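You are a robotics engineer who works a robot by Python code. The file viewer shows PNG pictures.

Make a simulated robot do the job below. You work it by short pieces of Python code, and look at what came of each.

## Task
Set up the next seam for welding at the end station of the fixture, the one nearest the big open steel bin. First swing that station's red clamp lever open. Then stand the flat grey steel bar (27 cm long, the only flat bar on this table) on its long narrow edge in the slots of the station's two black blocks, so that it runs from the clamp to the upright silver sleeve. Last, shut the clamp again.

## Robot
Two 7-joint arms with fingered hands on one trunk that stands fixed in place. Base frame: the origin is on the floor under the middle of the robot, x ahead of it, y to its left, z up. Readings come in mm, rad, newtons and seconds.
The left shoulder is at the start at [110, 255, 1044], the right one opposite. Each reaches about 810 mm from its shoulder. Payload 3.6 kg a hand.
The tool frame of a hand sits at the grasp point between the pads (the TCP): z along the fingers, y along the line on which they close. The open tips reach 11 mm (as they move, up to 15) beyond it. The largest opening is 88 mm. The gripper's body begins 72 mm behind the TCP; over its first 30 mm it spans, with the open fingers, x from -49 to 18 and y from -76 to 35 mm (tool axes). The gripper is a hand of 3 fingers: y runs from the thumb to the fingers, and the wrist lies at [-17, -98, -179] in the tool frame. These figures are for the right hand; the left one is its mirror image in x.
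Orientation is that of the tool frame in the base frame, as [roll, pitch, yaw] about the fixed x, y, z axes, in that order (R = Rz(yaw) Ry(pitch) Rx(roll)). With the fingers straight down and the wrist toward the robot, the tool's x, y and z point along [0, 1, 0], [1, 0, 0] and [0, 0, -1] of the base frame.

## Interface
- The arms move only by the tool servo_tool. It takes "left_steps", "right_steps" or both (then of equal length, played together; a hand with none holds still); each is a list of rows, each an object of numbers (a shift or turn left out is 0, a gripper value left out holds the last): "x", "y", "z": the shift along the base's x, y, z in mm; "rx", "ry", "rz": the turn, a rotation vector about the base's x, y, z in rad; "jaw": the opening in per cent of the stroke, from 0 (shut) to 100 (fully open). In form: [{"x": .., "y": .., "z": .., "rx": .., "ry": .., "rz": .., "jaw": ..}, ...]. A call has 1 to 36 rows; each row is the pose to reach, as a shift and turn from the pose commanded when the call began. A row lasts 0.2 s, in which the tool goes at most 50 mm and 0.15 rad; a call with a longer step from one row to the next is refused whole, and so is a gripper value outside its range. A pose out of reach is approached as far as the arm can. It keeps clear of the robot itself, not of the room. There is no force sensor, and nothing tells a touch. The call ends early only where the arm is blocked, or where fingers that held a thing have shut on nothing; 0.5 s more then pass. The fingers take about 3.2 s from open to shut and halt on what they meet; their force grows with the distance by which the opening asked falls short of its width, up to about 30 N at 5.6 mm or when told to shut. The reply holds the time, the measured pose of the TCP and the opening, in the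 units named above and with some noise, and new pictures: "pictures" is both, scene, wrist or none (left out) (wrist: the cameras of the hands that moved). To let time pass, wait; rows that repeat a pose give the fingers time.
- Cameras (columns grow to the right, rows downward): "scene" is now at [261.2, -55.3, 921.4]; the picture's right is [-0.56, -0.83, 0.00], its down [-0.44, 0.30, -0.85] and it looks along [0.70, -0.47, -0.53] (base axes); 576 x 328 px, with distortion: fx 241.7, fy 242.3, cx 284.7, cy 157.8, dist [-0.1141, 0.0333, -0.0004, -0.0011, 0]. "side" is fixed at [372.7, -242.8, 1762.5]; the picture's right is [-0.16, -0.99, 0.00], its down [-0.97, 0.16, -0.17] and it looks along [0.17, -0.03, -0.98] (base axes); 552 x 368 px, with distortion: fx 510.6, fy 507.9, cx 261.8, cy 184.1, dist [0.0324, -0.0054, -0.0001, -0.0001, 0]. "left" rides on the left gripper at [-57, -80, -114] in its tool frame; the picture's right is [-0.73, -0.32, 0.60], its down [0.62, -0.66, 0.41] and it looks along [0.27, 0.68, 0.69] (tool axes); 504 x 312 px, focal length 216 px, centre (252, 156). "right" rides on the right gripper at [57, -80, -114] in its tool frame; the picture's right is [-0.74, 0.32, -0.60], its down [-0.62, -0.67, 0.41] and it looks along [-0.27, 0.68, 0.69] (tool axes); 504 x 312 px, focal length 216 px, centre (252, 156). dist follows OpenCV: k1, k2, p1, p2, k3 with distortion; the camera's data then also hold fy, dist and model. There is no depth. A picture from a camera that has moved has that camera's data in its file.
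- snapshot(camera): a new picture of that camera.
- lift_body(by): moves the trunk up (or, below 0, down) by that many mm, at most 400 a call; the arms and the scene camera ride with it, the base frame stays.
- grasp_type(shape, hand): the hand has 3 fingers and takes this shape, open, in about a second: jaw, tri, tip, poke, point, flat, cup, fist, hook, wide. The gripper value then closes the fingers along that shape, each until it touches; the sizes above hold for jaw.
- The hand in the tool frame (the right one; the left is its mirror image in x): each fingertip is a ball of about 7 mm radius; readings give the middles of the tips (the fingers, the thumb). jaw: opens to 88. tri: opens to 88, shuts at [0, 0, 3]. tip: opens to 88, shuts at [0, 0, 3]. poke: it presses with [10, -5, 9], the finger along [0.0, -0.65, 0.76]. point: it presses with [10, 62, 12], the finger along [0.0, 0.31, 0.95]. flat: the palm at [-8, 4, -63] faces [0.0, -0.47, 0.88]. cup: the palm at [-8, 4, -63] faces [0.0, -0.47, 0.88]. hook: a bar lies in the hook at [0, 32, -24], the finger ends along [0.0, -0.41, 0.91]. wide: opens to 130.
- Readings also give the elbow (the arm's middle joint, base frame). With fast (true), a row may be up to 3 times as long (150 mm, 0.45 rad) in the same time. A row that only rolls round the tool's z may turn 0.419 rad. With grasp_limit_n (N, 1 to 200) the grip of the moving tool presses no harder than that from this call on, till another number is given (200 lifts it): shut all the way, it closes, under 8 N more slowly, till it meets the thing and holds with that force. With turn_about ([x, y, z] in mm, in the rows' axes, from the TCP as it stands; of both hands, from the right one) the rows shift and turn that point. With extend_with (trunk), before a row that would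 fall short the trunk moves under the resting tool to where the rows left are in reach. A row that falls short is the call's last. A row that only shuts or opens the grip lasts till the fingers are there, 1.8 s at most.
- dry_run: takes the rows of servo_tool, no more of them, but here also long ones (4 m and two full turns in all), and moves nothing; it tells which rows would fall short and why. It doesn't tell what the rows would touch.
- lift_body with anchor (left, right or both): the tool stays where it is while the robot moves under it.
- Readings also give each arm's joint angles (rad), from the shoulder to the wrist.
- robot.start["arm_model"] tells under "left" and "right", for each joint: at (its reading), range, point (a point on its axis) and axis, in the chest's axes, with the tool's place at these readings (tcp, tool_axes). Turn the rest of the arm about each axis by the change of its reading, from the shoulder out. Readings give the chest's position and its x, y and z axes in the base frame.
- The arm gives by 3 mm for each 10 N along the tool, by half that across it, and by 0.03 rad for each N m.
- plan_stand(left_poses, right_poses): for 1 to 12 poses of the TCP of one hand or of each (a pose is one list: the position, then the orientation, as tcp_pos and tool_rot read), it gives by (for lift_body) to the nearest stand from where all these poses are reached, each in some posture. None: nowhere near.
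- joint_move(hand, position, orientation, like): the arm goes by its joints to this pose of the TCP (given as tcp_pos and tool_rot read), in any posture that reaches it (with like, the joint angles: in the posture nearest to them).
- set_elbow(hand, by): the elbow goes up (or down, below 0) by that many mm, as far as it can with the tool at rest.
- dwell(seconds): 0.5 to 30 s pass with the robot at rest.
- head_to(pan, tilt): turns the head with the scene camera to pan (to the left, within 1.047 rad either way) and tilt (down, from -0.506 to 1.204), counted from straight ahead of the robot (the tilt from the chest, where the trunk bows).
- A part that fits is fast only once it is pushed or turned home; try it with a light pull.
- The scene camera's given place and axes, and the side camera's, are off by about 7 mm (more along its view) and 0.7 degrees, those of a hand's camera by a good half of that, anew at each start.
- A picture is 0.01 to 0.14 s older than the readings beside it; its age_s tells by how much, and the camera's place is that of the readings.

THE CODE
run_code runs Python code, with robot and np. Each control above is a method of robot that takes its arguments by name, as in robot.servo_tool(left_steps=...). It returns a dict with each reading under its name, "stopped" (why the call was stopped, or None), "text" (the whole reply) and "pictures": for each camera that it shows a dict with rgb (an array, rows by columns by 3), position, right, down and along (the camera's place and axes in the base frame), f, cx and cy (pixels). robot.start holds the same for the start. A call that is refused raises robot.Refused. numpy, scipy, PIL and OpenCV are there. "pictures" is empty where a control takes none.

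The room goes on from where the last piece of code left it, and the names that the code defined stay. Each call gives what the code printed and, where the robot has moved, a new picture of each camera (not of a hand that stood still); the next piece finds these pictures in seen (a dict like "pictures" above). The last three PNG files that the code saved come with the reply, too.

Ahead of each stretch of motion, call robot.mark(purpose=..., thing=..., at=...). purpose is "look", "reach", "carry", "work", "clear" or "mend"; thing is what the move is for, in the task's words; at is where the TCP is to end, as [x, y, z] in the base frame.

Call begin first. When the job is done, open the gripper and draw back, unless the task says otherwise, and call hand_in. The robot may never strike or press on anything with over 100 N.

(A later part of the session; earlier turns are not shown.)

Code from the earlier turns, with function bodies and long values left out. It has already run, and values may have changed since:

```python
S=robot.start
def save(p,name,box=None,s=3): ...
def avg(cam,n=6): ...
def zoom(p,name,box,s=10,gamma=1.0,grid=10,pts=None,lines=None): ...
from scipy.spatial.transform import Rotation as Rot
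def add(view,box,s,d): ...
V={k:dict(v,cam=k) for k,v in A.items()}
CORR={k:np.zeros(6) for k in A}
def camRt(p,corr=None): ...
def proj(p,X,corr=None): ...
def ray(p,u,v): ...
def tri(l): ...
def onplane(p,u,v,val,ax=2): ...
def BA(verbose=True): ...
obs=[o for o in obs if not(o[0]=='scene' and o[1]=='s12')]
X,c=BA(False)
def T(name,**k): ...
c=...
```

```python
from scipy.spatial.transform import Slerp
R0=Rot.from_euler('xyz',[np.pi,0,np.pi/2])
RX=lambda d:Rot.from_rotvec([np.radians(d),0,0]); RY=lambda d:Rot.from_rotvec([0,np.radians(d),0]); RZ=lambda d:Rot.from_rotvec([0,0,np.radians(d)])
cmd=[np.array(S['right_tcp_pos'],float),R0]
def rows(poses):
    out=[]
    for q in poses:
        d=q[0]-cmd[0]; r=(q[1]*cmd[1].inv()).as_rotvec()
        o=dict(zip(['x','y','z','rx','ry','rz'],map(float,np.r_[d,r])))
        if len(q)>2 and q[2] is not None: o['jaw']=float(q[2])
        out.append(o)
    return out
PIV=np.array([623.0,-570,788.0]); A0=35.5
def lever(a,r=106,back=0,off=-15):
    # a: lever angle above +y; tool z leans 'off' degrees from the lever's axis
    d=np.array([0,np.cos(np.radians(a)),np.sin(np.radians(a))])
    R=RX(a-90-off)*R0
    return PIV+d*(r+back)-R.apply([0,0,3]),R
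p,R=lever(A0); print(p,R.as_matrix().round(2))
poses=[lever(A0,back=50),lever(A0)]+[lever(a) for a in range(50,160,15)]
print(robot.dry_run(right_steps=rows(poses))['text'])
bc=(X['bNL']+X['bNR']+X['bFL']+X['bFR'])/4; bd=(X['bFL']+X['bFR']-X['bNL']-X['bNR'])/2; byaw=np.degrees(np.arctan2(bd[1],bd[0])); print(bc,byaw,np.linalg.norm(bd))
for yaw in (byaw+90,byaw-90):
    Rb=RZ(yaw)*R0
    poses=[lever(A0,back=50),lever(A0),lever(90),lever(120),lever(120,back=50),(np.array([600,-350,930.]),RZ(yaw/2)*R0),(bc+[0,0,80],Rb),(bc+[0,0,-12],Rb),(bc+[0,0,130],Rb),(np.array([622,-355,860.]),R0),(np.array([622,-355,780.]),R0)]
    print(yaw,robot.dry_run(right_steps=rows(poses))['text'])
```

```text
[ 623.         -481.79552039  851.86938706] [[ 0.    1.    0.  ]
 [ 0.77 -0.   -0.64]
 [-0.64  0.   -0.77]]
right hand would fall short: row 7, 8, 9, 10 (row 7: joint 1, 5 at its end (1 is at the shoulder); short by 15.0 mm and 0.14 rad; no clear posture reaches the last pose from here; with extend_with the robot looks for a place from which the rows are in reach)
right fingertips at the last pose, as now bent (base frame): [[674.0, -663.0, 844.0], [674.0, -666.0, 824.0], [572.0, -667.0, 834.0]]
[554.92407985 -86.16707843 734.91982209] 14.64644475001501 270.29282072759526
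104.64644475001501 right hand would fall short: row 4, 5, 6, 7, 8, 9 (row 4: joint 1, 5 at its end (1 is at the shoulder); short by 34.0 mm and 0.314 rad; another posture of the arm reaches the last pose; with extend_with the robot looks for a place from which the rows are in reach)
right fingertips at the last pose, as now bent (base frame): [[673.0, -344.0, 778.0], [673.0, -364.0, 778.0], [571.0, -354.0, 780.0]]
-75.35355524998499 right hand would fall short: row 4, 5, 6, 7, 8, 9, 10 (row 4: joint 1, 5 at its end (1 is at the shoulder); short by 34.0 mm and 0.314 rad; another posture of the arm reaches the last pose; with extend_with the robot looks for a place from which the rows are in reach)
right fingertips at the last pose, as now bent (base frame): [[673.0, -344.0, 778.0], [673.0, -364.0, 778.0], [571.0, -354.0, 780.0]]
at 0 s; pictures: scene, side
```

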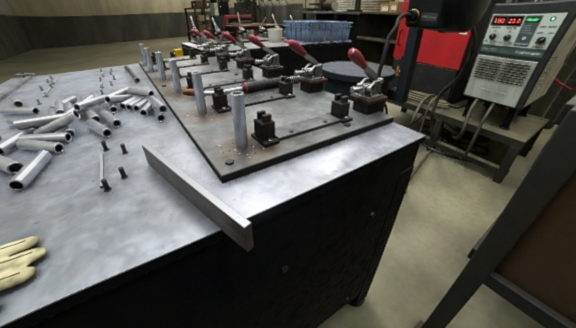

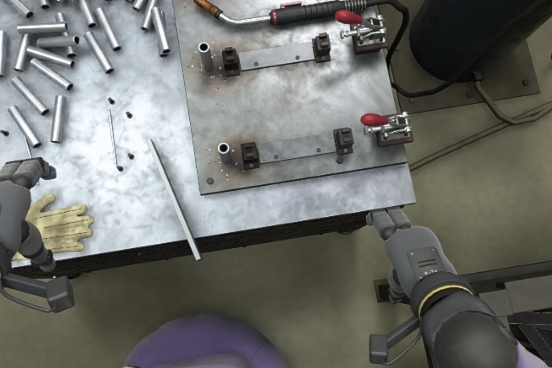

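```python
def lever(a,r=106,back=0,off=0,psi=0,pitch=0):
    d=np.array([0,np.cos(np.radians(a)),np.sin(np.radians(a))])
    R=RX(a-90-off)*RY(-pitch)*RZ(psi)*R0
    return PIV+d*r-R.apply([0,0,3+back]),R
def dr(poses):
    t=robot.dry_run(right_steps=rows(poses))['text']; return t.split('\n')[0]
for psi,pitch,off in [(0,0,0),(0,20,0),(0,20,-15),(0,30,-15),(-90,30,0),(-90,45,0),(-90,60,0),(-90,45,-15),(-45,20,0),(-45,20,-15)]:
    k=dict(psi=psi,pitch=pitch,off=off)
    p,R=lever(A0,**k)
    poses=[lever(A0,back=50,**k),lever(A0,**k)]+[lever(a,**k) for a in range(50,160,15)]
    print(k,(p+R.apply([-17,-98,-179])).round(),(p+R.apply([57,-80,-114])).round(),dr(poses))
for yaw in (byaw+90,byaw-90):
    Rb=RZ(yaw)*R0
    poses=[(np.array([600,-350,930.]),RZ(yaw/2)*R0),(bc+[0,0,80],Rb),(bc+[0,0,-12],Rb),(bc+[0,0,130],Rb),(np.array([622,-355,860.]),R0),(np.array([622,-355,780.]),R0)]
    print(yaw,dr(poses))
```

```text
{'psi': 0, 'pitch': 0, 'off': 0} [ 525. -345.  969.] [ 543. -355.  871.] right hand would fall short: row 8, 9, 10 (row 8: joint 1 at its end (1 is at the shoulder); short by 27.0 mm and 0.262 rad; no clear posture reaches the last pose from here; with extend_with the robot looks for a place from which the rows are in reach)
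{'psi': 0, 'pitch': 20, 'off': 0} [ 469. -382.  943.] [ 508. -383.  851.] right hand would fall short: row 9, 10 (row 9: joint 1 at its end (1 is at the shoulder); short by 24.0 mm and 0.227 rad; no clear posture reaches the last pose from here; with extend_with the robot looks for a place from which the rows are in reach)
{'psi': 0, 'pitch': 20, 'off': -15} [ 469. -409.  966.] [ 508. -387.  877.] right hand would fall short: row 8, 9, 10 (row 8: joint 1 at its end (1 is at the shoulder); short by 12.0 mm and 0.105 rad; no clear posture reaches the last pose from here; with extend_with the robot looks for a place from which the rows are in reach)
{'psi': 0, 'pitch': 30, 'off': -15} [ 447. -428.  944.] [ 495. -401.  861.] right hand would fall short: row 9, 10 (row 9: joint 1 at its end (1 is at the shoulder); short by 26.0 mm and 0.244 rad; the last pose is in reach with the trunk moved by -150.0 mm; with extend_with the robot looks for a place from which the rows are in reach)
{'psi': -90, 'pitch': 30, 'off': 0} [ 517. -305.  856.] [ 614. -332.  860.] right hand would fall short: row 1, 9, 10 (row 1: joint 4 at its end (1 is at the shoulder); short by 197.0 mm and 1.03 rad; no clear posture reaches the last pose from here; with extend_with the robot looks for a place from which the rows are in reach)
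{'psi': -90, 'pitch': 45, 'off': 0} [ 482. -332.  838.] [ 581. -337.  856.] right hand would fall short: row 1, 10 (row 1: joint 4 at its end (1 is at the shoulder); short by 203.0 mm and 1.065 rad; the last pose is in reach with the trunk moved by -50.0 mm; with extend_with the robot looks for a place from which the rows are in reach)
{'psi': -90, 'pitch': 60, 'off': 0} [ 457. -365.  814.] [ 550. -349.  847.] right hand would fall short: row 1 (row 1: joint 4 at its end (1 is at the shoulder); short by 203.0 mm and 1.047 rad; another posture of the arm reaches the last pose; with extend_with the robot looks for a place from which the rows are in reach)
{'psi': -90, 'pitch': 45, 'off': -15} [ 482. -334.  877.] [ 581. -344.  894.] right hand would fall short: row 10 (row 10: the arm is stretched; short by 23.0 mm and 0.244 rad; the last pose is in reach with the trunk moved by -100.0 mm; with extend_with the robot looks for a place from which the rows are in reach)
{'psi': -45, 'pitch': 20, 'off': 0} [ 484. -334.  886.] [ 568. -342.  831.] right hand would fall short: row 9, 10 (row 9: joint 1, 5 at its end (1 is at the shoulder); short by 6.0 mm and 0.035 rad; the last pose is in reach with the trunk moved by -150.0 mm; with extend_with the robot looks for a place from which the rows are in reach)
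{'psi': -45, 'pitch': 20, 'off': -15} [ 484. -348.  924.] [ 568. -343.  868.] right hand would fall short: row 9, 10 (row 9: joint 1, 5 at its end (1 is at the shoulder); short by 23.0 mm and 0.227 rad; no clear posture reaches the last pose from here; with extend_with the robot looks for a place from which the rows are in reach)
104.64644475001501 every row is in reach
-75.35355524998499 right hand would fall short: row 2, 3, 4, 5 (row 2: joint 1, 2 at its end (1 is at the shoulder); short by 145.0 mm and 0.332 rad; another posture of the arm reaches the last pose; with extend_with the robot looks for a place from which the rows are in reach)
at 0 s; pictures: scene, side
```

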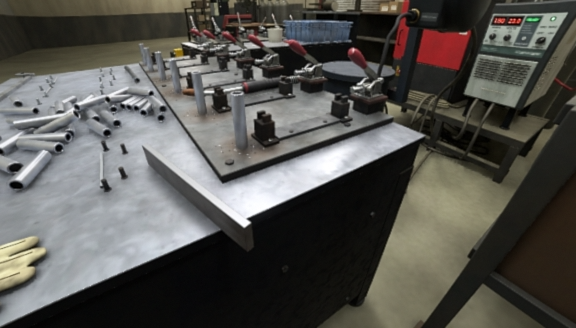

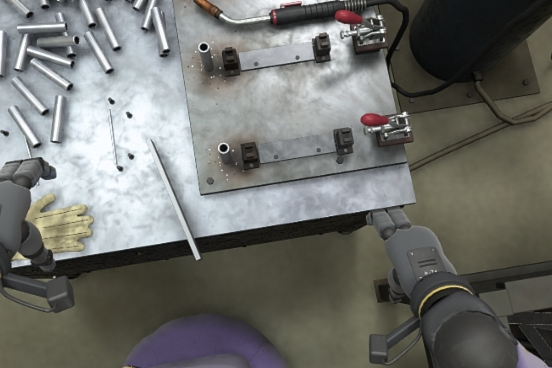

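```python
def LV(a,back=0,r=106): return lever(a,r=r,back=back,off=-12+(a-A0)*0.3,pitch=20)
print(dr([LV(A0,50),LV(A0)]+[LV(a) for a in range(50,160,10)]))
from scipy.interpolate import PchipInterpolator
def path(way,step=42,astep=0.125,jaw=None,nmin=3,ease=True):
    W=[(cmd[0],cmd[1])]+[(np.array(w[0],float),w[1]) for w in way]
    c=[0]
    for a,b in zip(W,W[1:]): c.append(c[-1]+max(np.linalg.norm(b[0]-a[0])/step,(b[1]*a[1].inv()).magnitude()/astep,1e-3))
    c=np.array(c); fp=PchipInterpolator(c,np.array([w[0] for w in W])); fr=Slerp(c,Rot.concatenate([w[1] for w in W]))
    n=max(nmin,int(np.ceil(c[-1])))
    while True:
        w=np.ones(n)
        if ease and n>=4: w[0]=.5; w[-1]=.35; w[-2]=.75
        s=np.clip(np.cumsum(w)/w.sum()*c[-1],0,c[-1])
        Q=[(fp(t),fr(t),jaw) for t in s]; Z=[W[0]]+Q
        if all(np.linalg.norm(b[0]-a[0])<min(49,step*1.15) and (b[1]*a[1].inv()).magnitude()<min(.148,astep*1.15) for a,b in zip(Z,Z[1:])): return Q
        n+=1
LOG=[]
def go(Q,**k):
    r=robot.servo_tool(right_steps=rows(Q),**k)
    m=np.array(r['right_tcp_pos']); Rm=Rot.from_euler('xyz',r['right_tool_rot'])
    print('rows',len(Q),'t',r['clock'],'stopped',r['stopped'],'tcp',m,'err',(m-Q[-1][0]).round(1),'rot err deg',np.degrees((Rm*Q[-1][1].inv()).as_rotvec()).round(2),'w',r['right_gripper_width'],'tips',r['right_fingertips'])
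    if r['stopped']: print(r['text']); cmd[0],cmd[1]=m,Rm
    else: cmd[0],cmd[1]=np.array(Q[-1][0],float),Q[-1][1]
    LOG.append(r); return r
Q=path([LV(A0,50)],jaw=65)
t=dr(Q); print(len(Q),t)
if 'every row' in t:
    robot.mark(purpose='reach',thing='red clamp lever',at=LV(A0)[0].tolist())
    r=go(Q); print(r['text'])
```

```text
right hand would fall short: row 12, 13 (row 12: joint 1 at its end (1 is at the shoulder); short by 5.0 mm and 0.035 rad; the last pose is in reach with the trunk moved by -100.0 mm; with extend_with the robot looks for a place from which the rows are in reach)
8 every row is in reach
rows 8 t 2.1 stopped None tcp [ 606.6 -448.4  884. ] err [ 1.7  1.7 -2.3] rot err deg [-0.01  0.4  -0.13] w 56.2 tips [[9.6, 35.6, 3.7], [-9.8, 36.4, 4.8], [0.4, -36.2, 1.6]]
clock: 2.1
left_tcp_pos: [474.9, -10.2, 1184.4]
left_tool_rot: [-3.14, -0.002, 1.57]
left_gripper_width: 87.9
left_shape: jaw
left_fingertips: [[-9.2, 50.8, 3.1], [10.2, 50.8, 3.5], [0.1, -50.7, 1.4]]
left_joint angles: [2.344, 0.084, -1.098, 1.473, 1.4, -2.018, 1.323]
left_elbow: [372.2, 256.3, 1213.1]
right_tcp_pos: [606.6, -448.4, 884.0]
right_tool_rot: [2.802, 0.742, 1.575]
right_gripper_width: 56.2
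right_shape: jaw
right_fingertips: [[9.6, 35.6, 3.7], [-9.8, 36.4, 4.8], [0.4, -36.2, 1.6]]
right_joint angles: [-0.585, 2.066, 0.478, 2.054, 0.34, -1.044, 1.101]
right_elbow: [243.8, -524.1, 1133.4]
right joints allow a turn about the tool's z of: [2.094, -0.698]
trunk travel left (down, up): [-190.0, 567.0]
chest position: [95.5, -0.7, 1047.6]
chest axes: [[0.9711, 0.0003, -0.2388], [0.0, 1.0, 0.0011], [0.2388, -0.0011, 0.9711]]
head pan, tilt: [-0.593, 0.557]
at 2 s; pictures: scene, right, side
```

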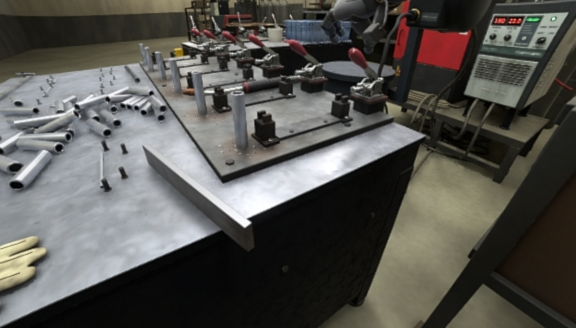

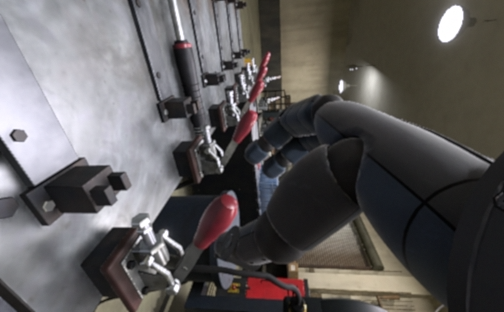

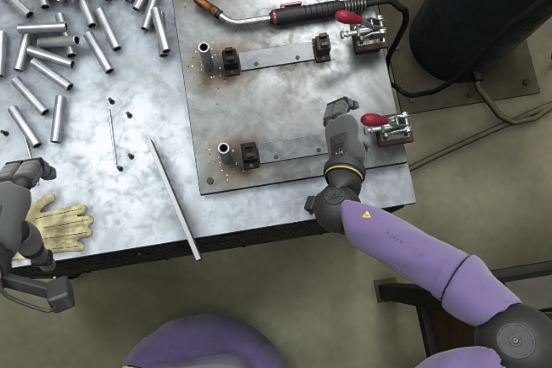

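```python
V['r1']=dict(avg('right'),cam='right')
print(V['r1']['position'],robot.snapshot(camera='right').keys())
pts=proj(V['r1'],np.array([X[k] for k in ['s2','b2s','hex2','b2s2','s22']]+[[623,-481,851.5],[606,-570,788],[612.4,-453.4,765.5],[632.6,-453.4,765.5],[623,-487,771]]))
zoom(V['r1'],'a.png',(0,115,160,245),8,0.7,10,pts)
zoom(V['r1'],'b.png',(75,180,255,312),7,0.7,10,pts)
zoom(V['r1'],'c.png',(130,0,300,190),6,0.7,10,pts)
```

```text
[ 491.  -352.7  905.2] dict_keys(['stopped', 'text', 'taken', 'pictures'])
at 2 s; pictures: a.png, b.png, c.png
```

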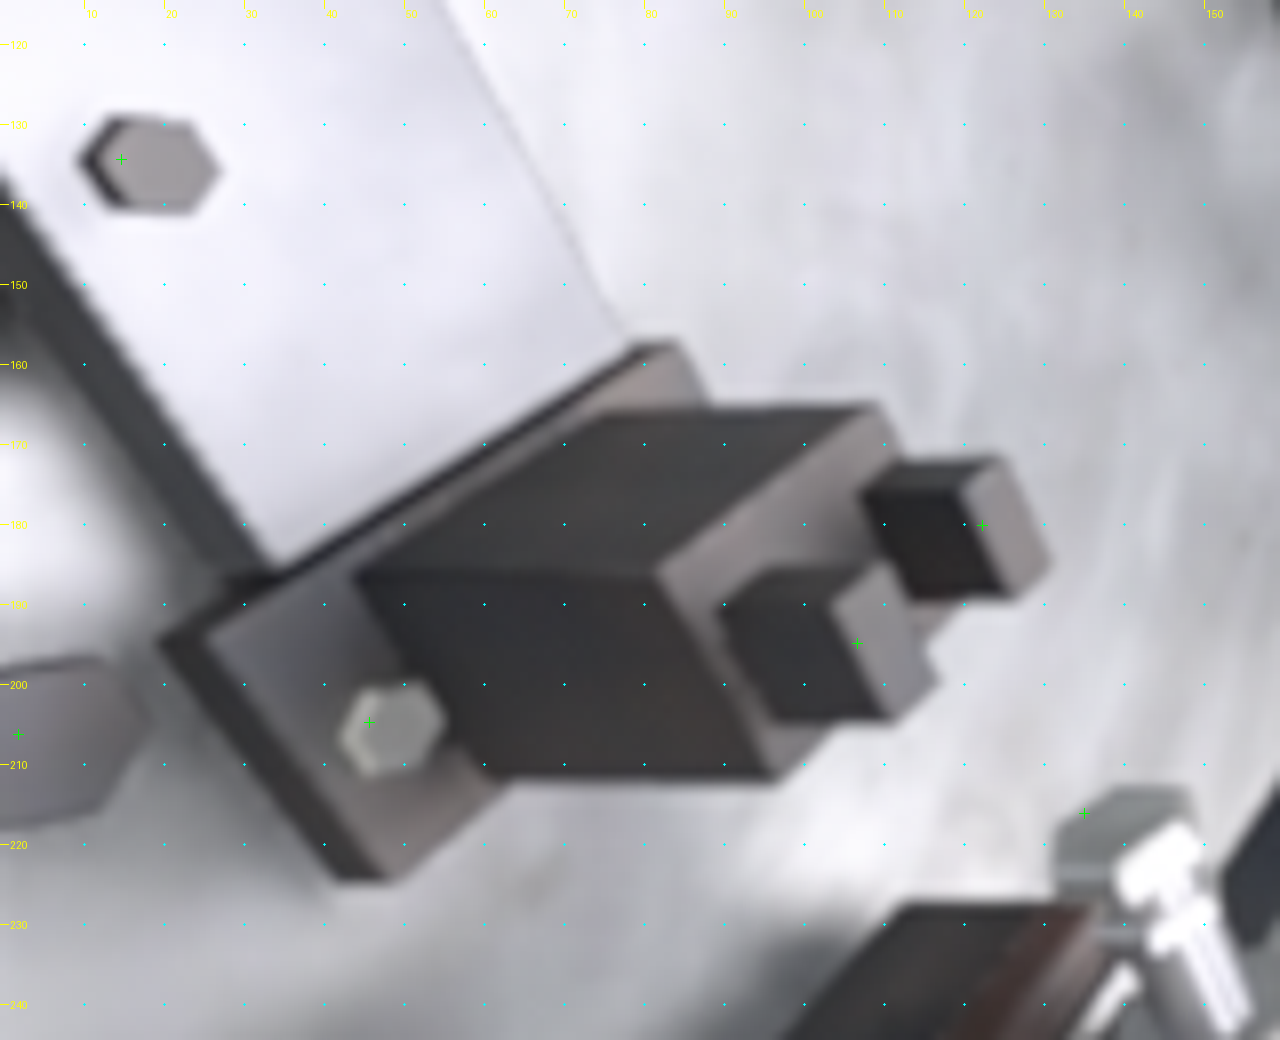

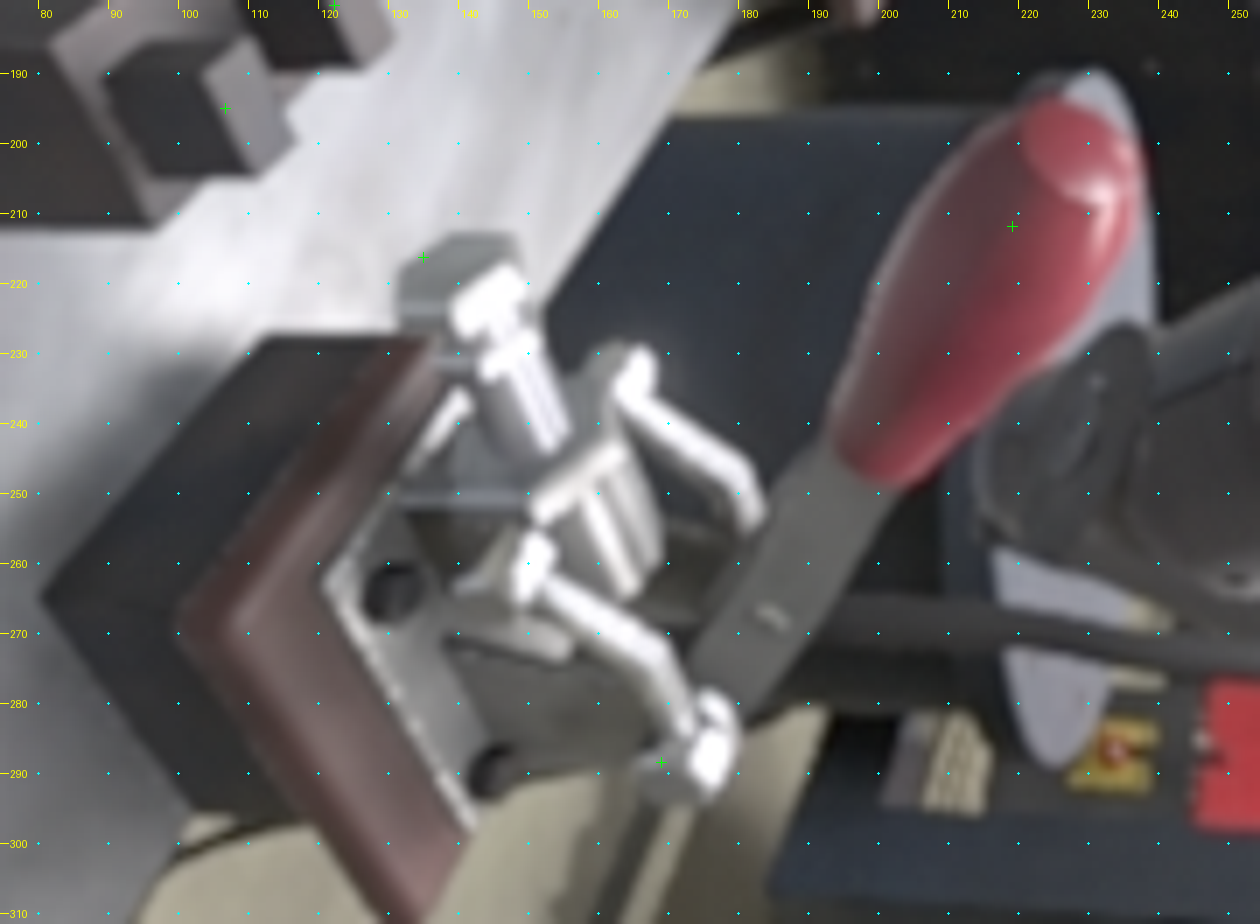

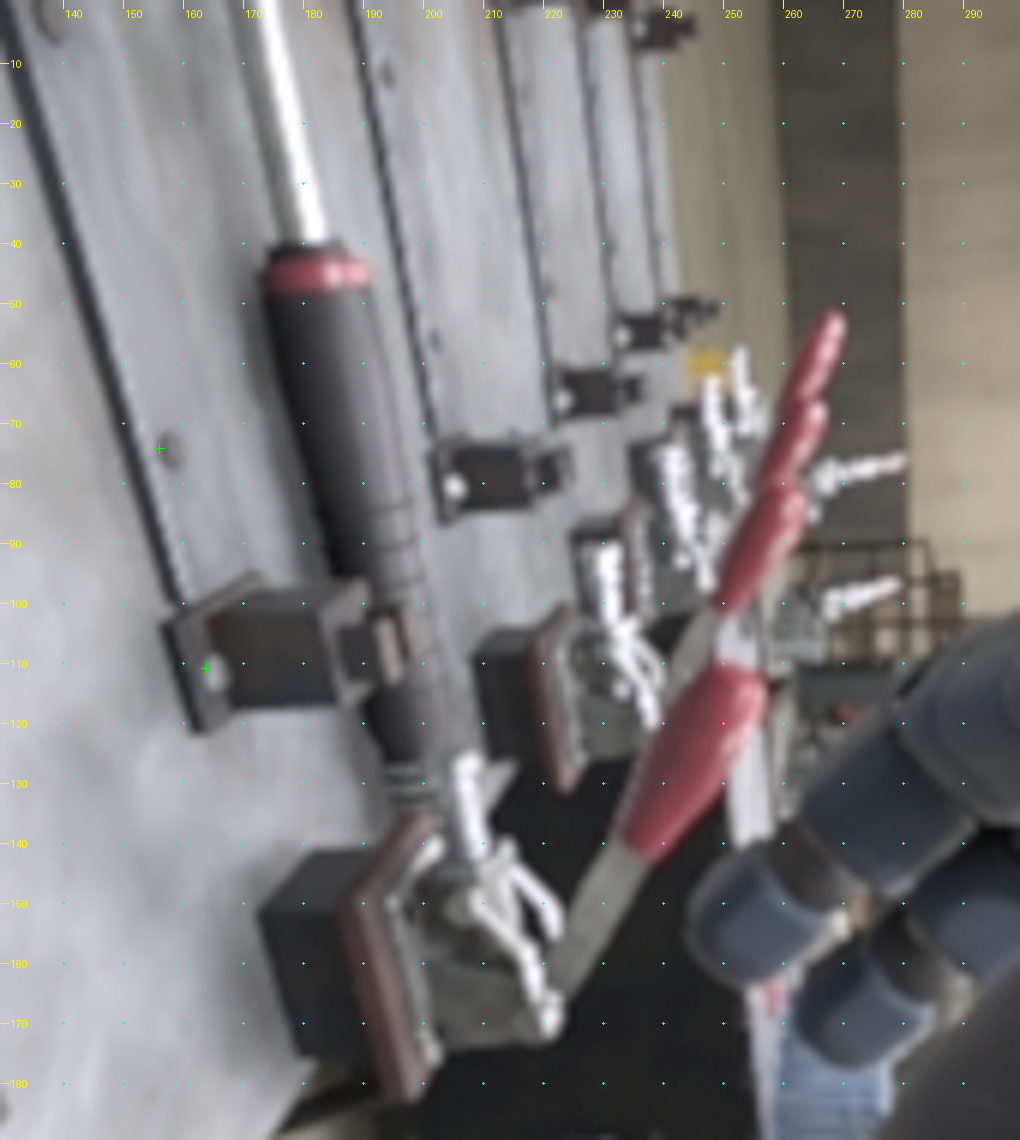

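```python
add('r1',(0,115),8,dict(s2=(160,166),b2s=(398,727),c2n=(885,644),c2f=(1006,528)))
add('r1',(130,0),6,dict(s22=(172,451),b2s2=(215,672)))
for v,n,uv in [('scene','c2n',(344.2,96)),('side','c2n',(347,138.5)),('right','c2n',(219.8,165)),('scene','c2f',(338,93.5)),('side','c2f',(345.5,129)),('right','c2f',(223.8,159.8)),
  ('scene','c1n',(265.6,114.6)),('side','c1n',(249.3,154.3)),('left','c1n',(434.6,138.2)),('scene','c1f',(260.6,111.2)),('side','c1f',(248.2,144.4)),('left','c1f',(426.4,132.7))]: obs.append((v,n,*uv))
X,c=BA()
T('pin near',scene=(381,80.8),side=(407.8,130.5),right=(260,192),r1=(171.5,290))
T('tip',scene=(350.5,50.5),r1=(229,200))
T('bulb',scene=(354,54.5),side=(370,119),right=(250.5,155.5),r1=(219.5,214))
T('grip base',scene=(364.5,66.5),side=(386.5,120),right=(255.5,170.5),r1=(200.5,244))
```

```text
cost 27.579941146854182 250
scene [ 1.3 -3.9 -8. ] [ 0.54 -0.06 -0.11]
side [-0.4  2.8  1.5] [ 0.23 -0.25 -0.19]
right [-0.3 -0.1 -3.6] [ 0.01 -0.1  -0.11]
left [-1.3 -1.9  2.3] [ 0.2   0.02 -0.07]
b1s [ 599.9 -253.2  724.7] [('scene', [0.3, -0.3]), ('side', [-0.1, -0.1]), ('right', [0.1, 0.1]), ('left', [-0.1, 0.5])]
b1s2 [ 809.6 -244.9  724.9] [('scene', [-0.1, 0.2]), ('left', [0.3, 0.1]), ('side', [-0.1, -0.3]), ('right', [-0.1, 0.1])]
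b2s [ 600.  -452.3  724.8] [('scene', [0.1, -0.0]), ('side', [0.1, -0.2]), ('right', [-0.2, -0.2]), ('r1', [-0.0, 0.0])]
b2s2 [ 809.7 -443.1  724.8] [('scene', [0.2, 0.1]), ('left', [-0.0, 0.1]), ('side', [0.1, 0.0]), ('right', [-0.0, -0.3]), ('r1', [0.0, -0.0])]
bFL [683.8 -47.6 738.2] [('scene', [0.3, -0.2]), ('side', [-0.2, -0.1]), ('right', [-0.5, 0.2]), ('left', [-0.2, -0.3])]
bFR [685.3 -56.5 738.3] [('side', [-0.0, -0.1]), ('right', [-0.1, 0.1]), ('left', [-0.0, -0.0])]
bNL [ 422.4 -115.5  738.2] [('scene', [-0.0, 0.0]), ('side', [-0.0, -0.0]), ('left', [0.0, -0.0])]
bNR [ 425.  -125.2  738.3] [('scene', [0.0, 0.2]), ('side', [-0.1, -0.3]), ('right', [-0.2, -0.1]), ('left', [0.3, -0.3])]
bNRb [ 424.5 -125.2  699.5] [('scene', [0.1, 0.1]), ('right', [0.0, -0.2])]
c1f [ 631.7 -253.7  768.7] [('scene', [0.1, 0.1]), ('side', [-0.1, 0.3]), ('left', [-0.1, -0.5])]
c1n [ 611.2 -252.9  769.1] [('scene', [0.3, 0.0]), ('side', [-0.0, 0.2]), ('left', [-0.3, -0.1])]
c2f [ 631.7 -451.8  769.4] [('r1', [0.2, 0.0]), ('scene', [-0.2, 0.3]), ('side', [-0.0, 0.3]), ('right', [-0.0, 0.2])]
c2n [ 611.3 -451.1  769.9] [('r1', [0.0, -0.2]), ('scene', [-0.0, 0.1]), ('side', [0.1, 0.5]), ('right', [0.5, 0.3])]
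hex1 [ 581.7 -163.8  718.1] [('scene', [-0.1, 0.1]), ('side', [0.1, 0.1]), ('right', [0.2, 0.0]), ('left', [-0.1, 0.1])]
hex2 [ 582.3 -437.9  718. ] [('scene', [-0.1, -0.2]), ('side', [0.1, 0.0]), ('right', [-0.2, 0.0])]
pc [ 557.  -140.5  712.8] [('scene', [-0.2, -0.1]), ('side', [0.2, 0.2]), ('right', [0.0, 0.2]), ('left', [-0.1, 0.0])]
pr [ 557.9 -576.2  712.8] [('scene', [0.1, -0.1]), ('side', [-0.0, -0.3]), ('right', [-0.3, 0.3])]
s1 [ 609.8 -306.8  723.9] [('scene', [-0.0, 0.1]), ('side', [-0.0, -0.0]), ('right', [0.1, -0.1]), ('left', [0.1, 0.0])]
s12 [ 819.9 -298.2  723.9] [('left', [0.2, -0.1]), ('side', [-0.1, 0.1]), ('right', [0.1, -0.2])]
s2 [ 610.4 -396.9  723.9] [('left', [0.1, -0.2]), ('scene', [-0.2, -0.2]), ('side', [-0.2, -0.2]), ('right', [0.1, -0.1]), ('r1', [-0.1, 0.1])]
s22 [ 819.9 -388.5  723.9] [('scene', [-0.1, -0.0]), ('left', [0.1, -0.2]), ('side', [-0.1, -0.1]), ('right', [-0.1, -0.1]), ('r1', [-0.3, 0.1])]
sl1 [ 621.6 -205.4  814.7] [('scene', [-0.2, -0.1]), ('side', [0.1, 0.0]), ('right', [0.2, 0.3]), ('left', [-0.1, 0.2])]
sl2 [ 831.6 -196.9  814.6] [('left', [0.0, 0.3]), ('side', [0.1, 0.0]), ('right', [0.2, -0.3])]
spA [ 649.3 -172.   715.4] [('scene', [-0.1, -0.2]), ('side', [0.1, 0.0]), ('right', [-0.0, 0.3]), ('left', [-0.2, 0.1])]
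spB [ 600.6 -190.7  715.5] [('scene', [-0.1, 0.0]), ('side', [0.1, 0.0]), ('right', [0.0, -0.1]), ('left', [0.0, 0.1])]
spC [ 588.8 -200.   716.2] [('scene', [-0.1, 0.0]), ('side', [0.1, 0.1]), ('right', [0.1, -0.1]), ('left', [0.1, -0.0])]
spD [ 579.  -199.4  715.3] [('scene', [0.2, 0.1]), ('side', [0.1, 0.0]), ('right', [0.2, -0.3]), ('left', [-0.1, 0.2])]
tc [ 469.7 -580.8  699.3] [('scene', [0.0, 0.0]), ('side', [-0.0, -0.0])]
pin near [ 604.5 -568.5  791.9] [[0.2, -0.4], [0.8, -0.6], [-1.0, 0.0], [-0.0, -0.5]]
tip [ 621.5 -465.5  863. ] [[-0.0, -0.1], [-0.2, 0.1]]
bulb [ 622.8 -481.1  853.4] [[0.4, 0.2], [-0.7, -0.5], [-0.1, 0.7], [1.2, -0.8]]
grip base [ 622.2 -519.9  826.4] [[0.0, -0.5], [0.1, -0.0], [-0.0, 0.2], [-0.9, -0.6]]
at 2 s; pictures: none, as the robot has not moved
```

```python
PIV=np.array([621.7,-568.5,791.5]); A0=35.2
def LV(a,back=0,r=102): return lever(a,r=r,back=back,off=-12+(a-A0)*0.3,pitch=20)
Q=path([LV(A0)],step=20,jaw=50)
Q.append((*LV(A0),16))
r=go(Q,grasp_limit_n=22)
```

```text
rows 4 t 5.0 stopped None tcp [ 620.1 -484.2  851.2] err [-0.6 -1.  -1.2] rot err deg [ 0.11  0.27 -0.13] w 15.6 tips [[10.4, 15.0, 2.8], [-9.7, 14.9, 3.3], [-0.2, -13.4, 2.1]]
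at 5 s; pictures: scene, right, side
```

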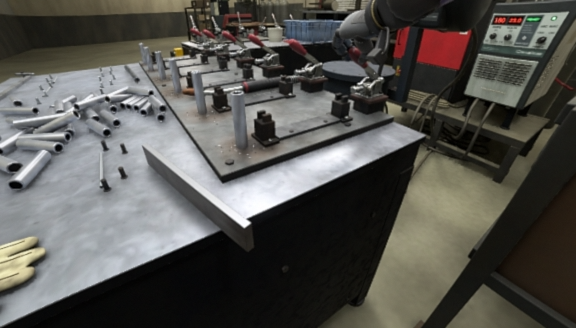

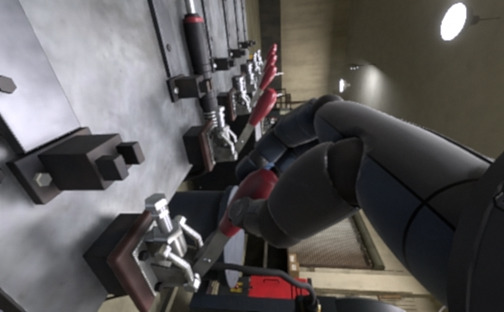

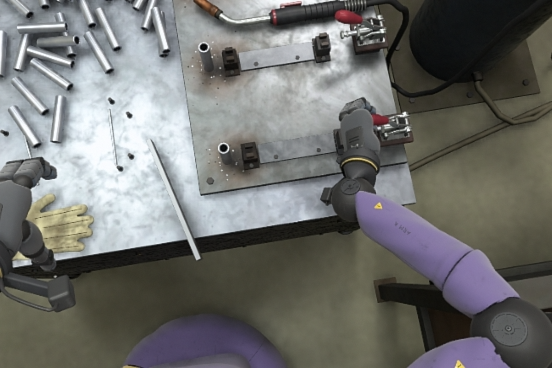

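```python
V['r2']=dict(avg('right',4),cam='right'); sc=dict(avg('scene',4),cam='scene')
zoom(V['r2'],'a.png',(120,120,340,312),5,0.6,10)
zoom(sc,'b.png',(310,0,420,125),8,0.55,10)
```

```text
at 5 s; pictures: a.png, b.png
```

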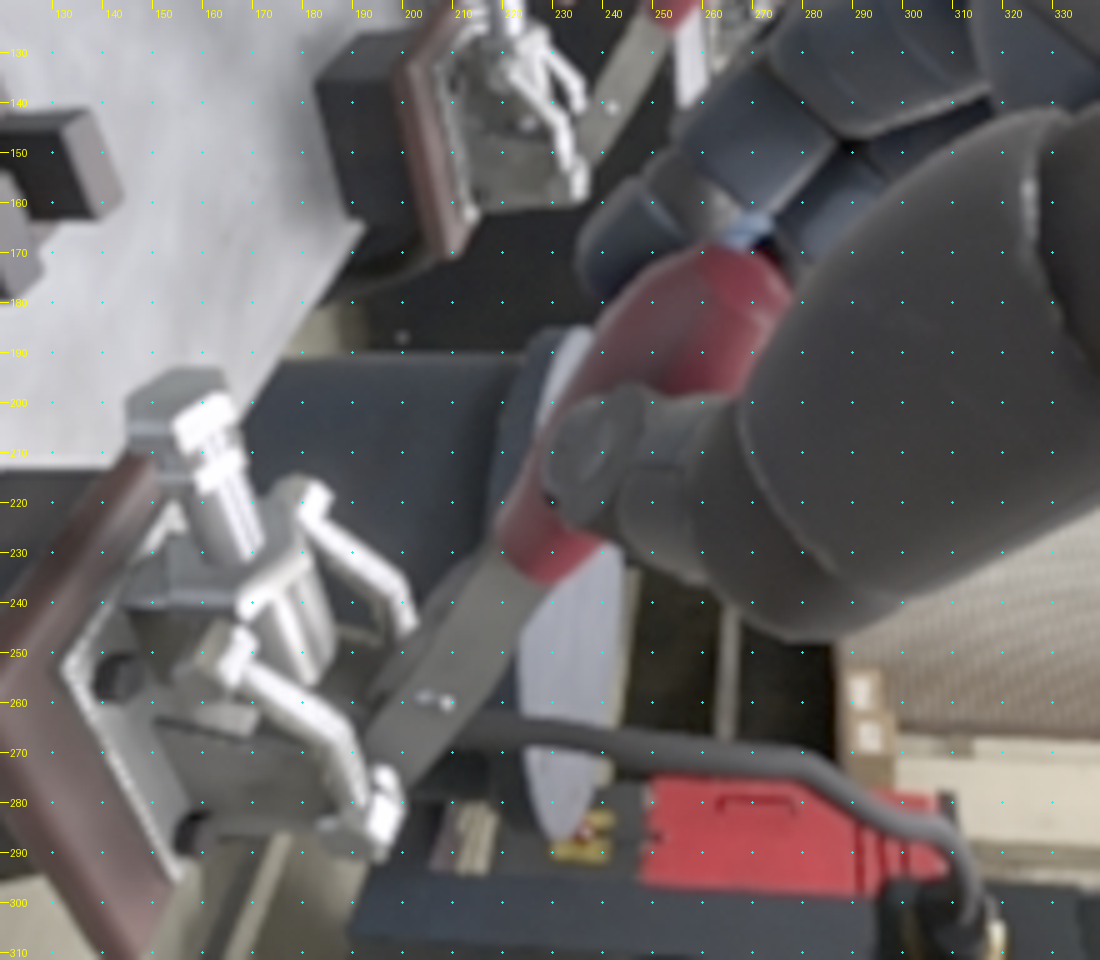

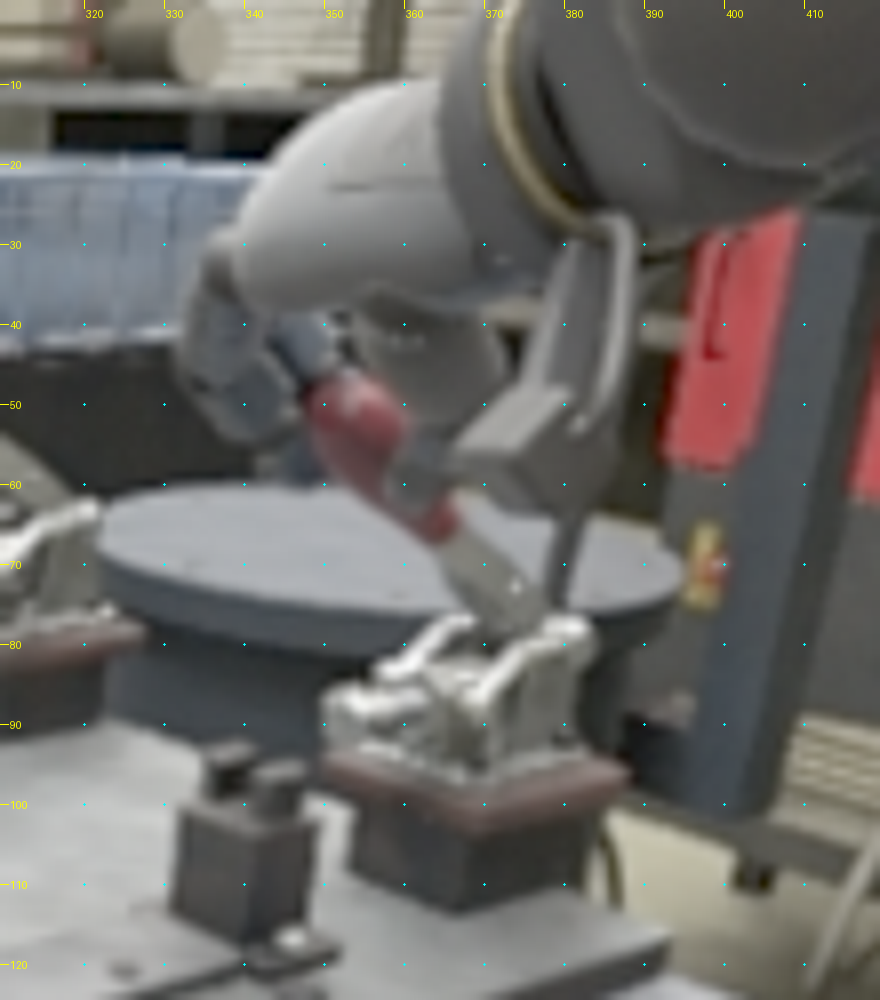

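```python
robot.mark(purpose='work',thing='red clamp lever (swing open)',at=LV(110)[0].tolist())
Q=[(*LV(a),0) for a in [36.5,39,43,48,54,60,66,72,77,80]]
r=go(Q,grasp_limit_n=22)
def lv_lines(p,angs):
    return [proj(p,np.array([PIV,PIV+135*np.array([0,np.cos(np.radians(a)),np.sin(np.radians(a))])])).tolist() for a in angs]
def look(a):
    global sc,rr,sd
    sc=dict(avg('scene',3),cam='scene'); rr=dict(avg('right',3),cam='right'); sd=dict(avg('side',3),cam='side')
    zoom(sc,'a.png',(320,10,440,125),8,0.55,10,lines=lv_lines(sc,[a]))
    zoom(rr,'b.png',(60,100,340,312),4,0.6,10,lines=lv_lines(rr,[a]))
look(80)
```

```text
rows 10 t 7.5 stopped None tcp [ 622.4 -547.   893. ] err [ 1.7  3.2 -1.7] rot err deg [0.15 0.48 0.2 ] w 14.6 tips [[8.9, 14.3, 2.6], [-10.0, 13.7, 2.9], [1.8, -14.3, 1.9]]
at 8 s; pictures: scene, right, side, a.png, b.png
```

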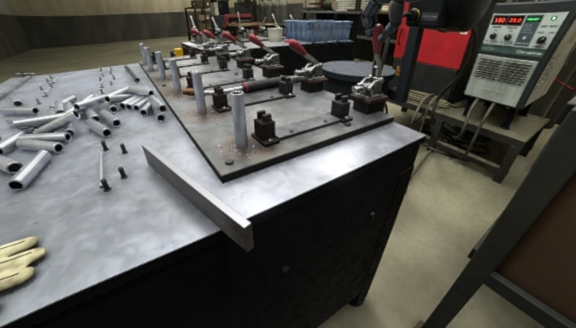

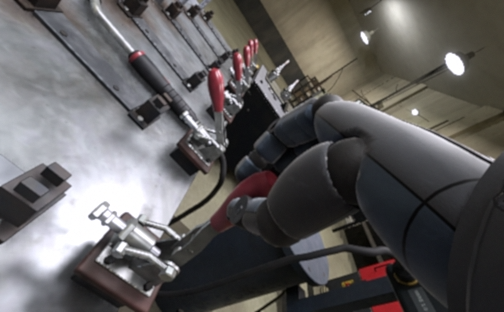

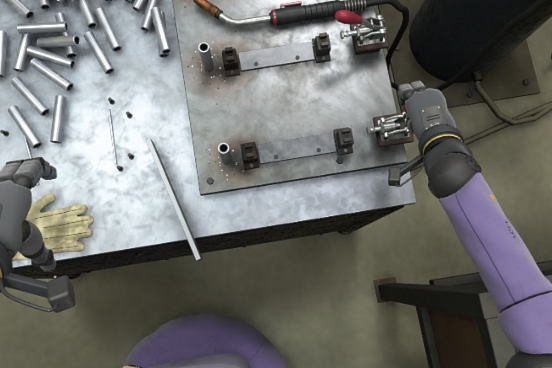

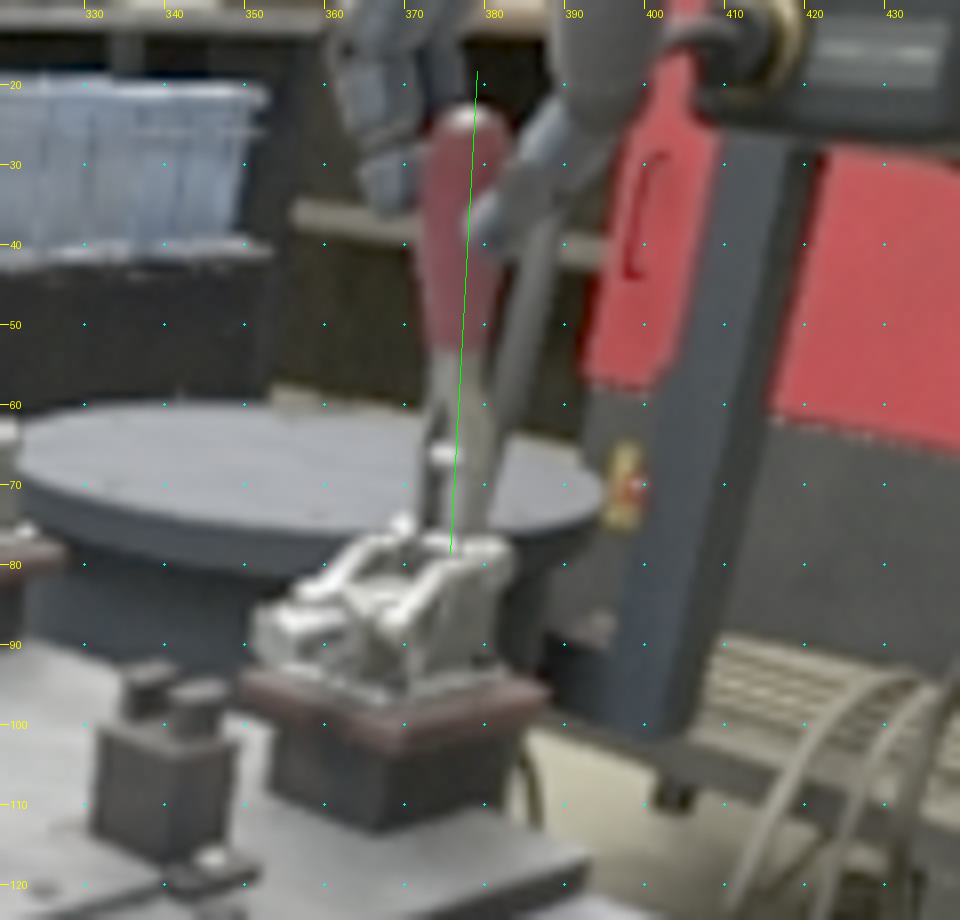

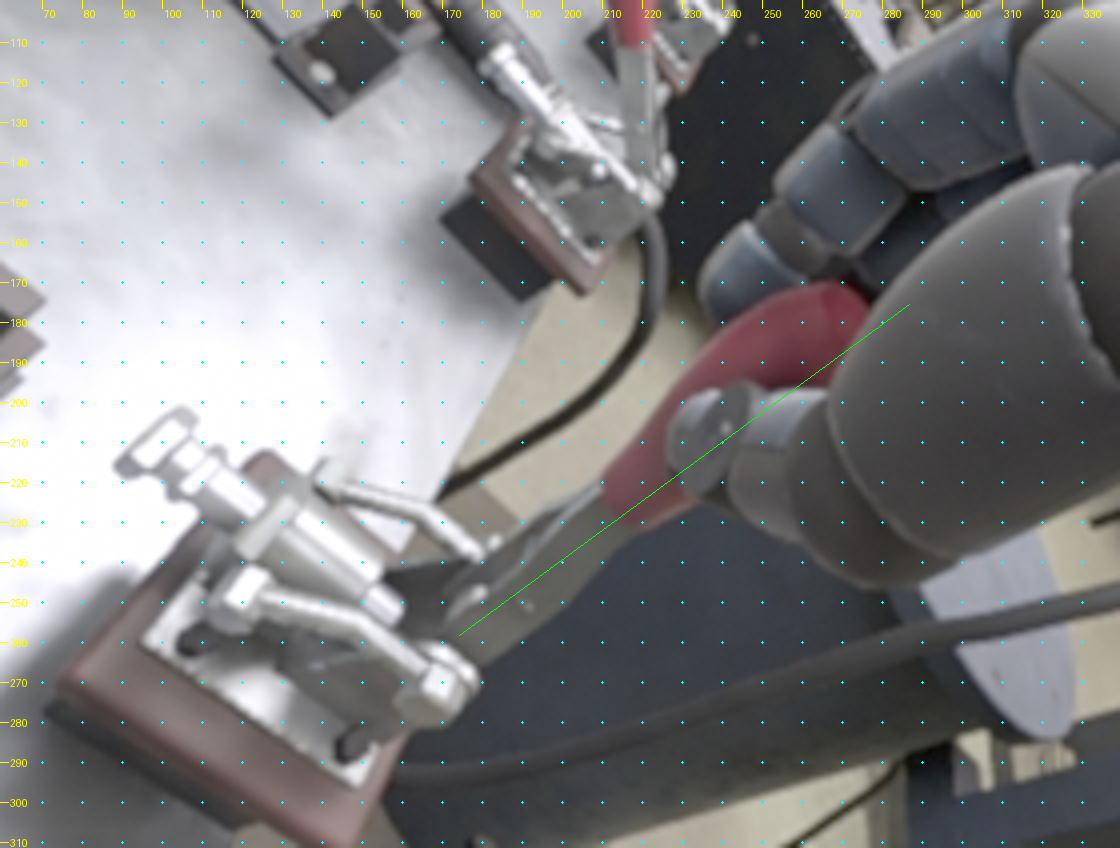

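```python
def lag(r,a):
    m=np.array(r['right_tcp_pos']); Rm=Rot.from_euler('xyz',r['right_tool_rot'])
    t=np.array(r['right_fingertips']); c=m+Rm.apply((t[0]+t[1])/4+t[2]/2)-PIV
    am=np.degrees(np.arctan2(c[2],c[1])); return a-am,np.hypot(c[1],c[2])
a=80; l0=lag(r,a); print(l0)
while a<114:
    Q=[(*LV(a+3.5),None),(*LV(a+7),None)]; a+=7
    r=go(Q); l=lag(r,a); print(a,l)
    if r['stopped'] or l[0]>l0[0]+1.2 or abs(r['right_gripper_width']-14.6)>1.5: break
look(a)
```

```text
(np.float64(2.329146584950493), np.float64(101.52084116619984))
rows 2 t 8.4 stopped None tcp [ 620.7 -560.2  896.1] err [ 0.   2.6 -0.1] rot err deg [ 0.64  0.37 -0.03] w 13.4 tips [[8.9, 14.3, 2.6], [-10.0, 13.7, 2.9], [1.9, -14.7, 1.3]]
87 (np.float64(1.8858739137158125), np.float64(102.89030283437259))
rows 2 t 9.3 stopped None tcp [ 620.9 -572.7  896.5] err [0.2 2.8 0.4] rot err deg [0.49 0.83 0.11] w 13.4 tips [[9.7, 13.4, 4.0], [-9.4, 13.9, 4.1], [1.6, -13.7, 2.2]]
94 (np.float64(2.1012878379192443), np.float64(102.07922852184603))
rows 2 t 10.3 stopped None tcp [ 621.4 -586.2  893.1] err [ 0.7  1.9 -1.3] rot err deg [ 0.58  0.77 -0.11] w 14.4 tips [[9.7, 13.4, 4.0], [-9.4, 13.9, 4.1], [1.6, -13.7, 2.2]]
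101 (np.float64(1.4356929993418106), np.float64(100.09769833037892))
rows 2 t 11.2 stopped None tcp [ 621.3 -597.7  891.3] err [0.6 2.7 0. ] rot err deg [ 0.32  0.65 -0.07] w 14.1 tips [[9.7, 13.4, 4.0], [-9.4, 13.9, 4.1], [3.1, -15.1, 1.8]]
108 (np.float64(2.37367412979701), np.float64(100.79799405763326))
rows 2 t 12.0 stopped None tcp [ 621.5 -609.1  887.8] err [0.8 3.1 1.1] rot err deg [0.46 0.92 0.23] w 14.0 tips [[9.7, 13.4, 4.0], [-9.4, 13.9, 4.1], [3.1, -15.1, 1.8]]
115 (np.float64(2.77132156909056), np.float64(101.28942392379206))
at 12 s; pictures: scene, right, side, a.png, b.png
```

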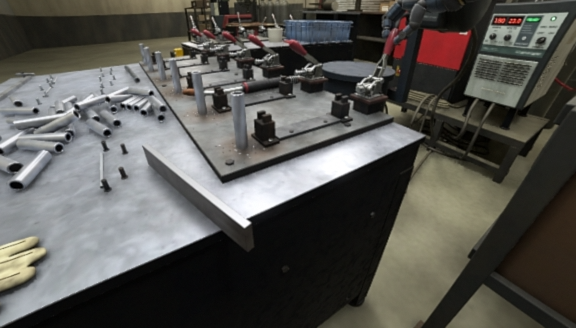

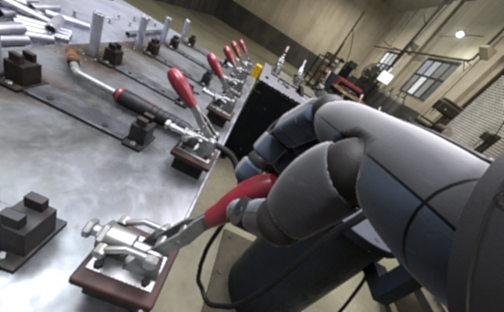

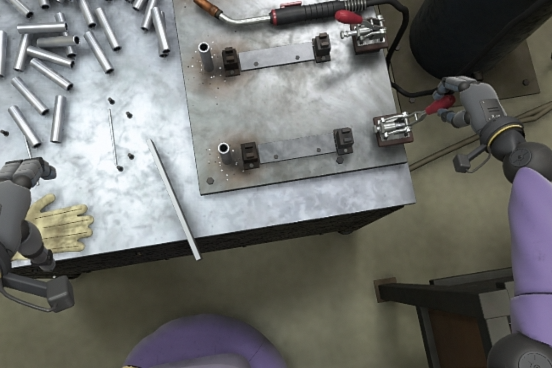

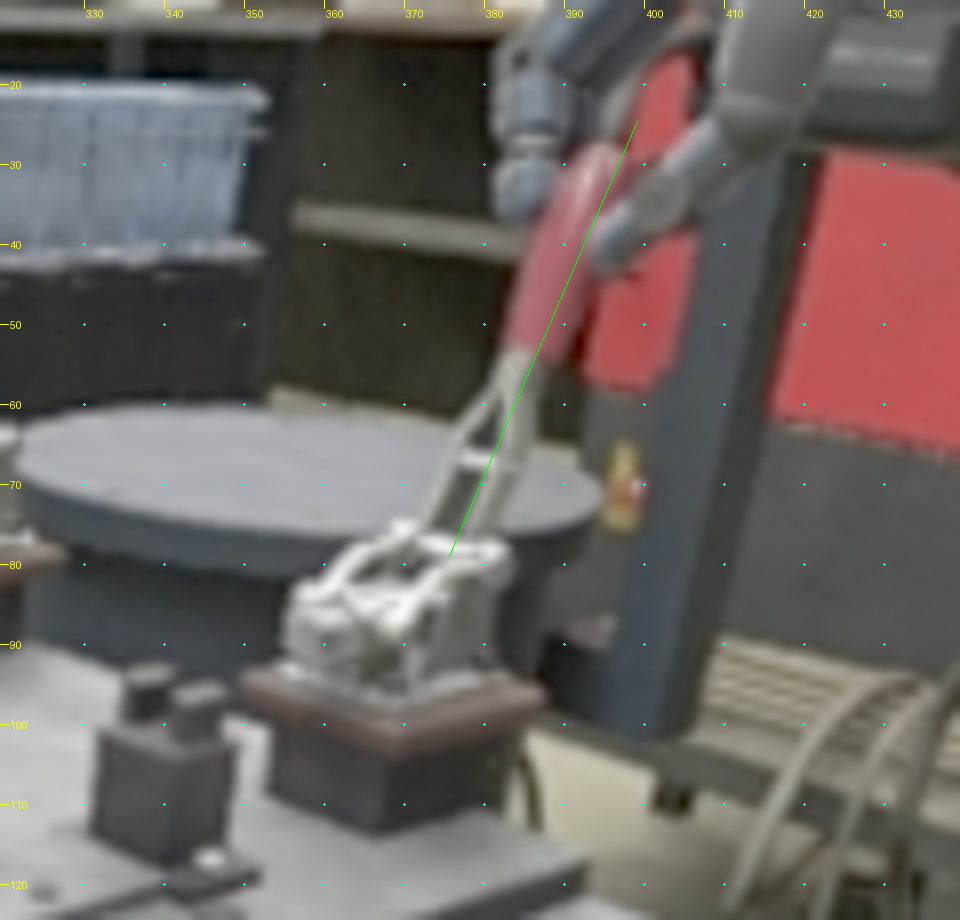

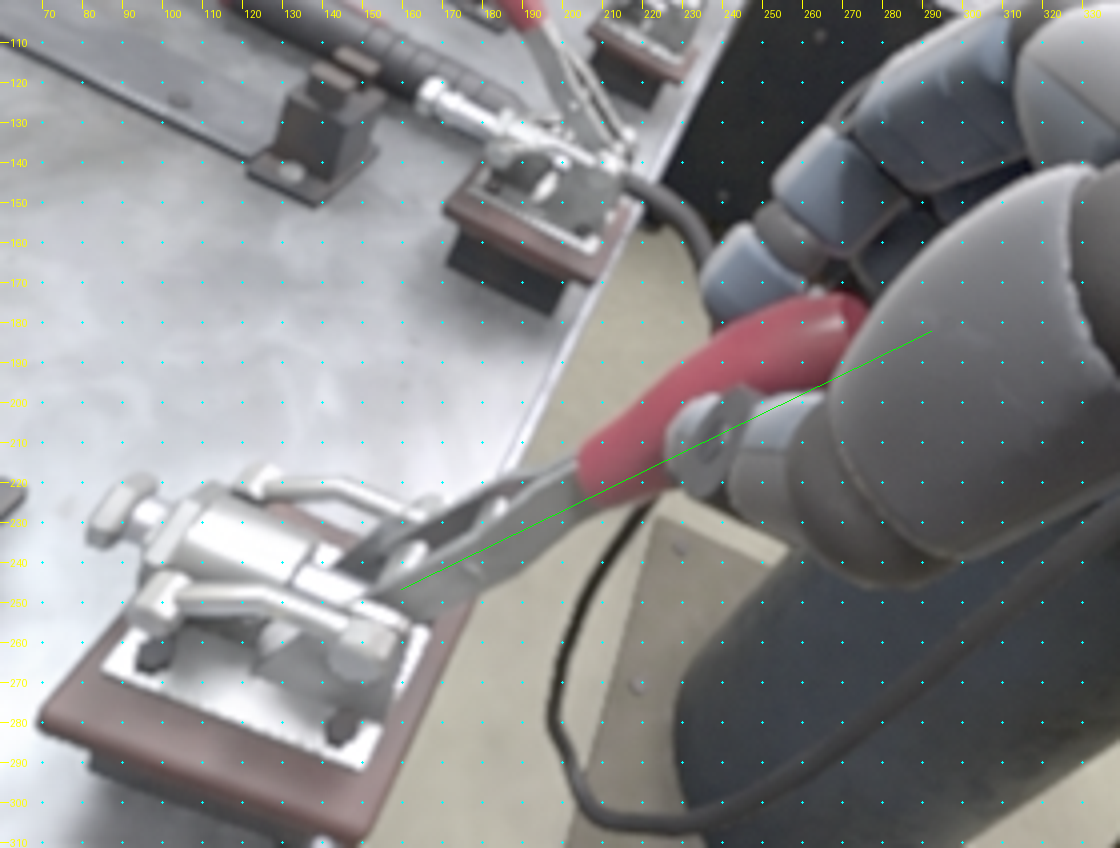

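```python
def lever_angle(p):
    im=p['rgb']; out=[]
    red=(im[...,0]>1.5*im[...,1])&(im[...,0]>60)
    vs,us=np.nonzero(red); m=(us>355)&(us<480)&(vs>85)&(vs<135)
    P3=np.array([onplane(p,u,v,PIV[0],0) for u,v in zip(us[m],vs[m])])
    return us[m].min(),us[m].mean(),vs[m].mean(),m.sum()
print(lever_angle(sd))
while a<129:
    Q=[(*LV(a+2.5),None),(*LV(a+5),None)]; a+=5
    r=go(Q); l=lag(r,a); print(a,l,lever_angle(dict(avg('side',2),cam='side')))
    if r['stopped'] or l[0]>3.5 or abs(r['right_gripper_width']-14.2)>1.5: break
look(a)
```

```text
(np.int64(425), np.float64(437.0311111111111), np.float64(105.17777777777778), np.int64(225))
rows 2 t 12.8 stopped None tcp [ 620.1 -616.5  886.5] err [-0.6  3.8  4. ] rot err deg [0.69 0.19 0.53] w 14.1 tips [[9.7, 13.4, 4.0], [-9.4, 13.9, 4.1], [3.1, -15.1, 1.8]]
120 (np.float64(3.8085998003518142), np.float64(103.21670327697778)) (np.int64(427), np.float64(440.89230769230767), np.float64(104.72307692307692), np.int64(260))
at 13 s; pictures: scene, right, side, a.png, b.png
```

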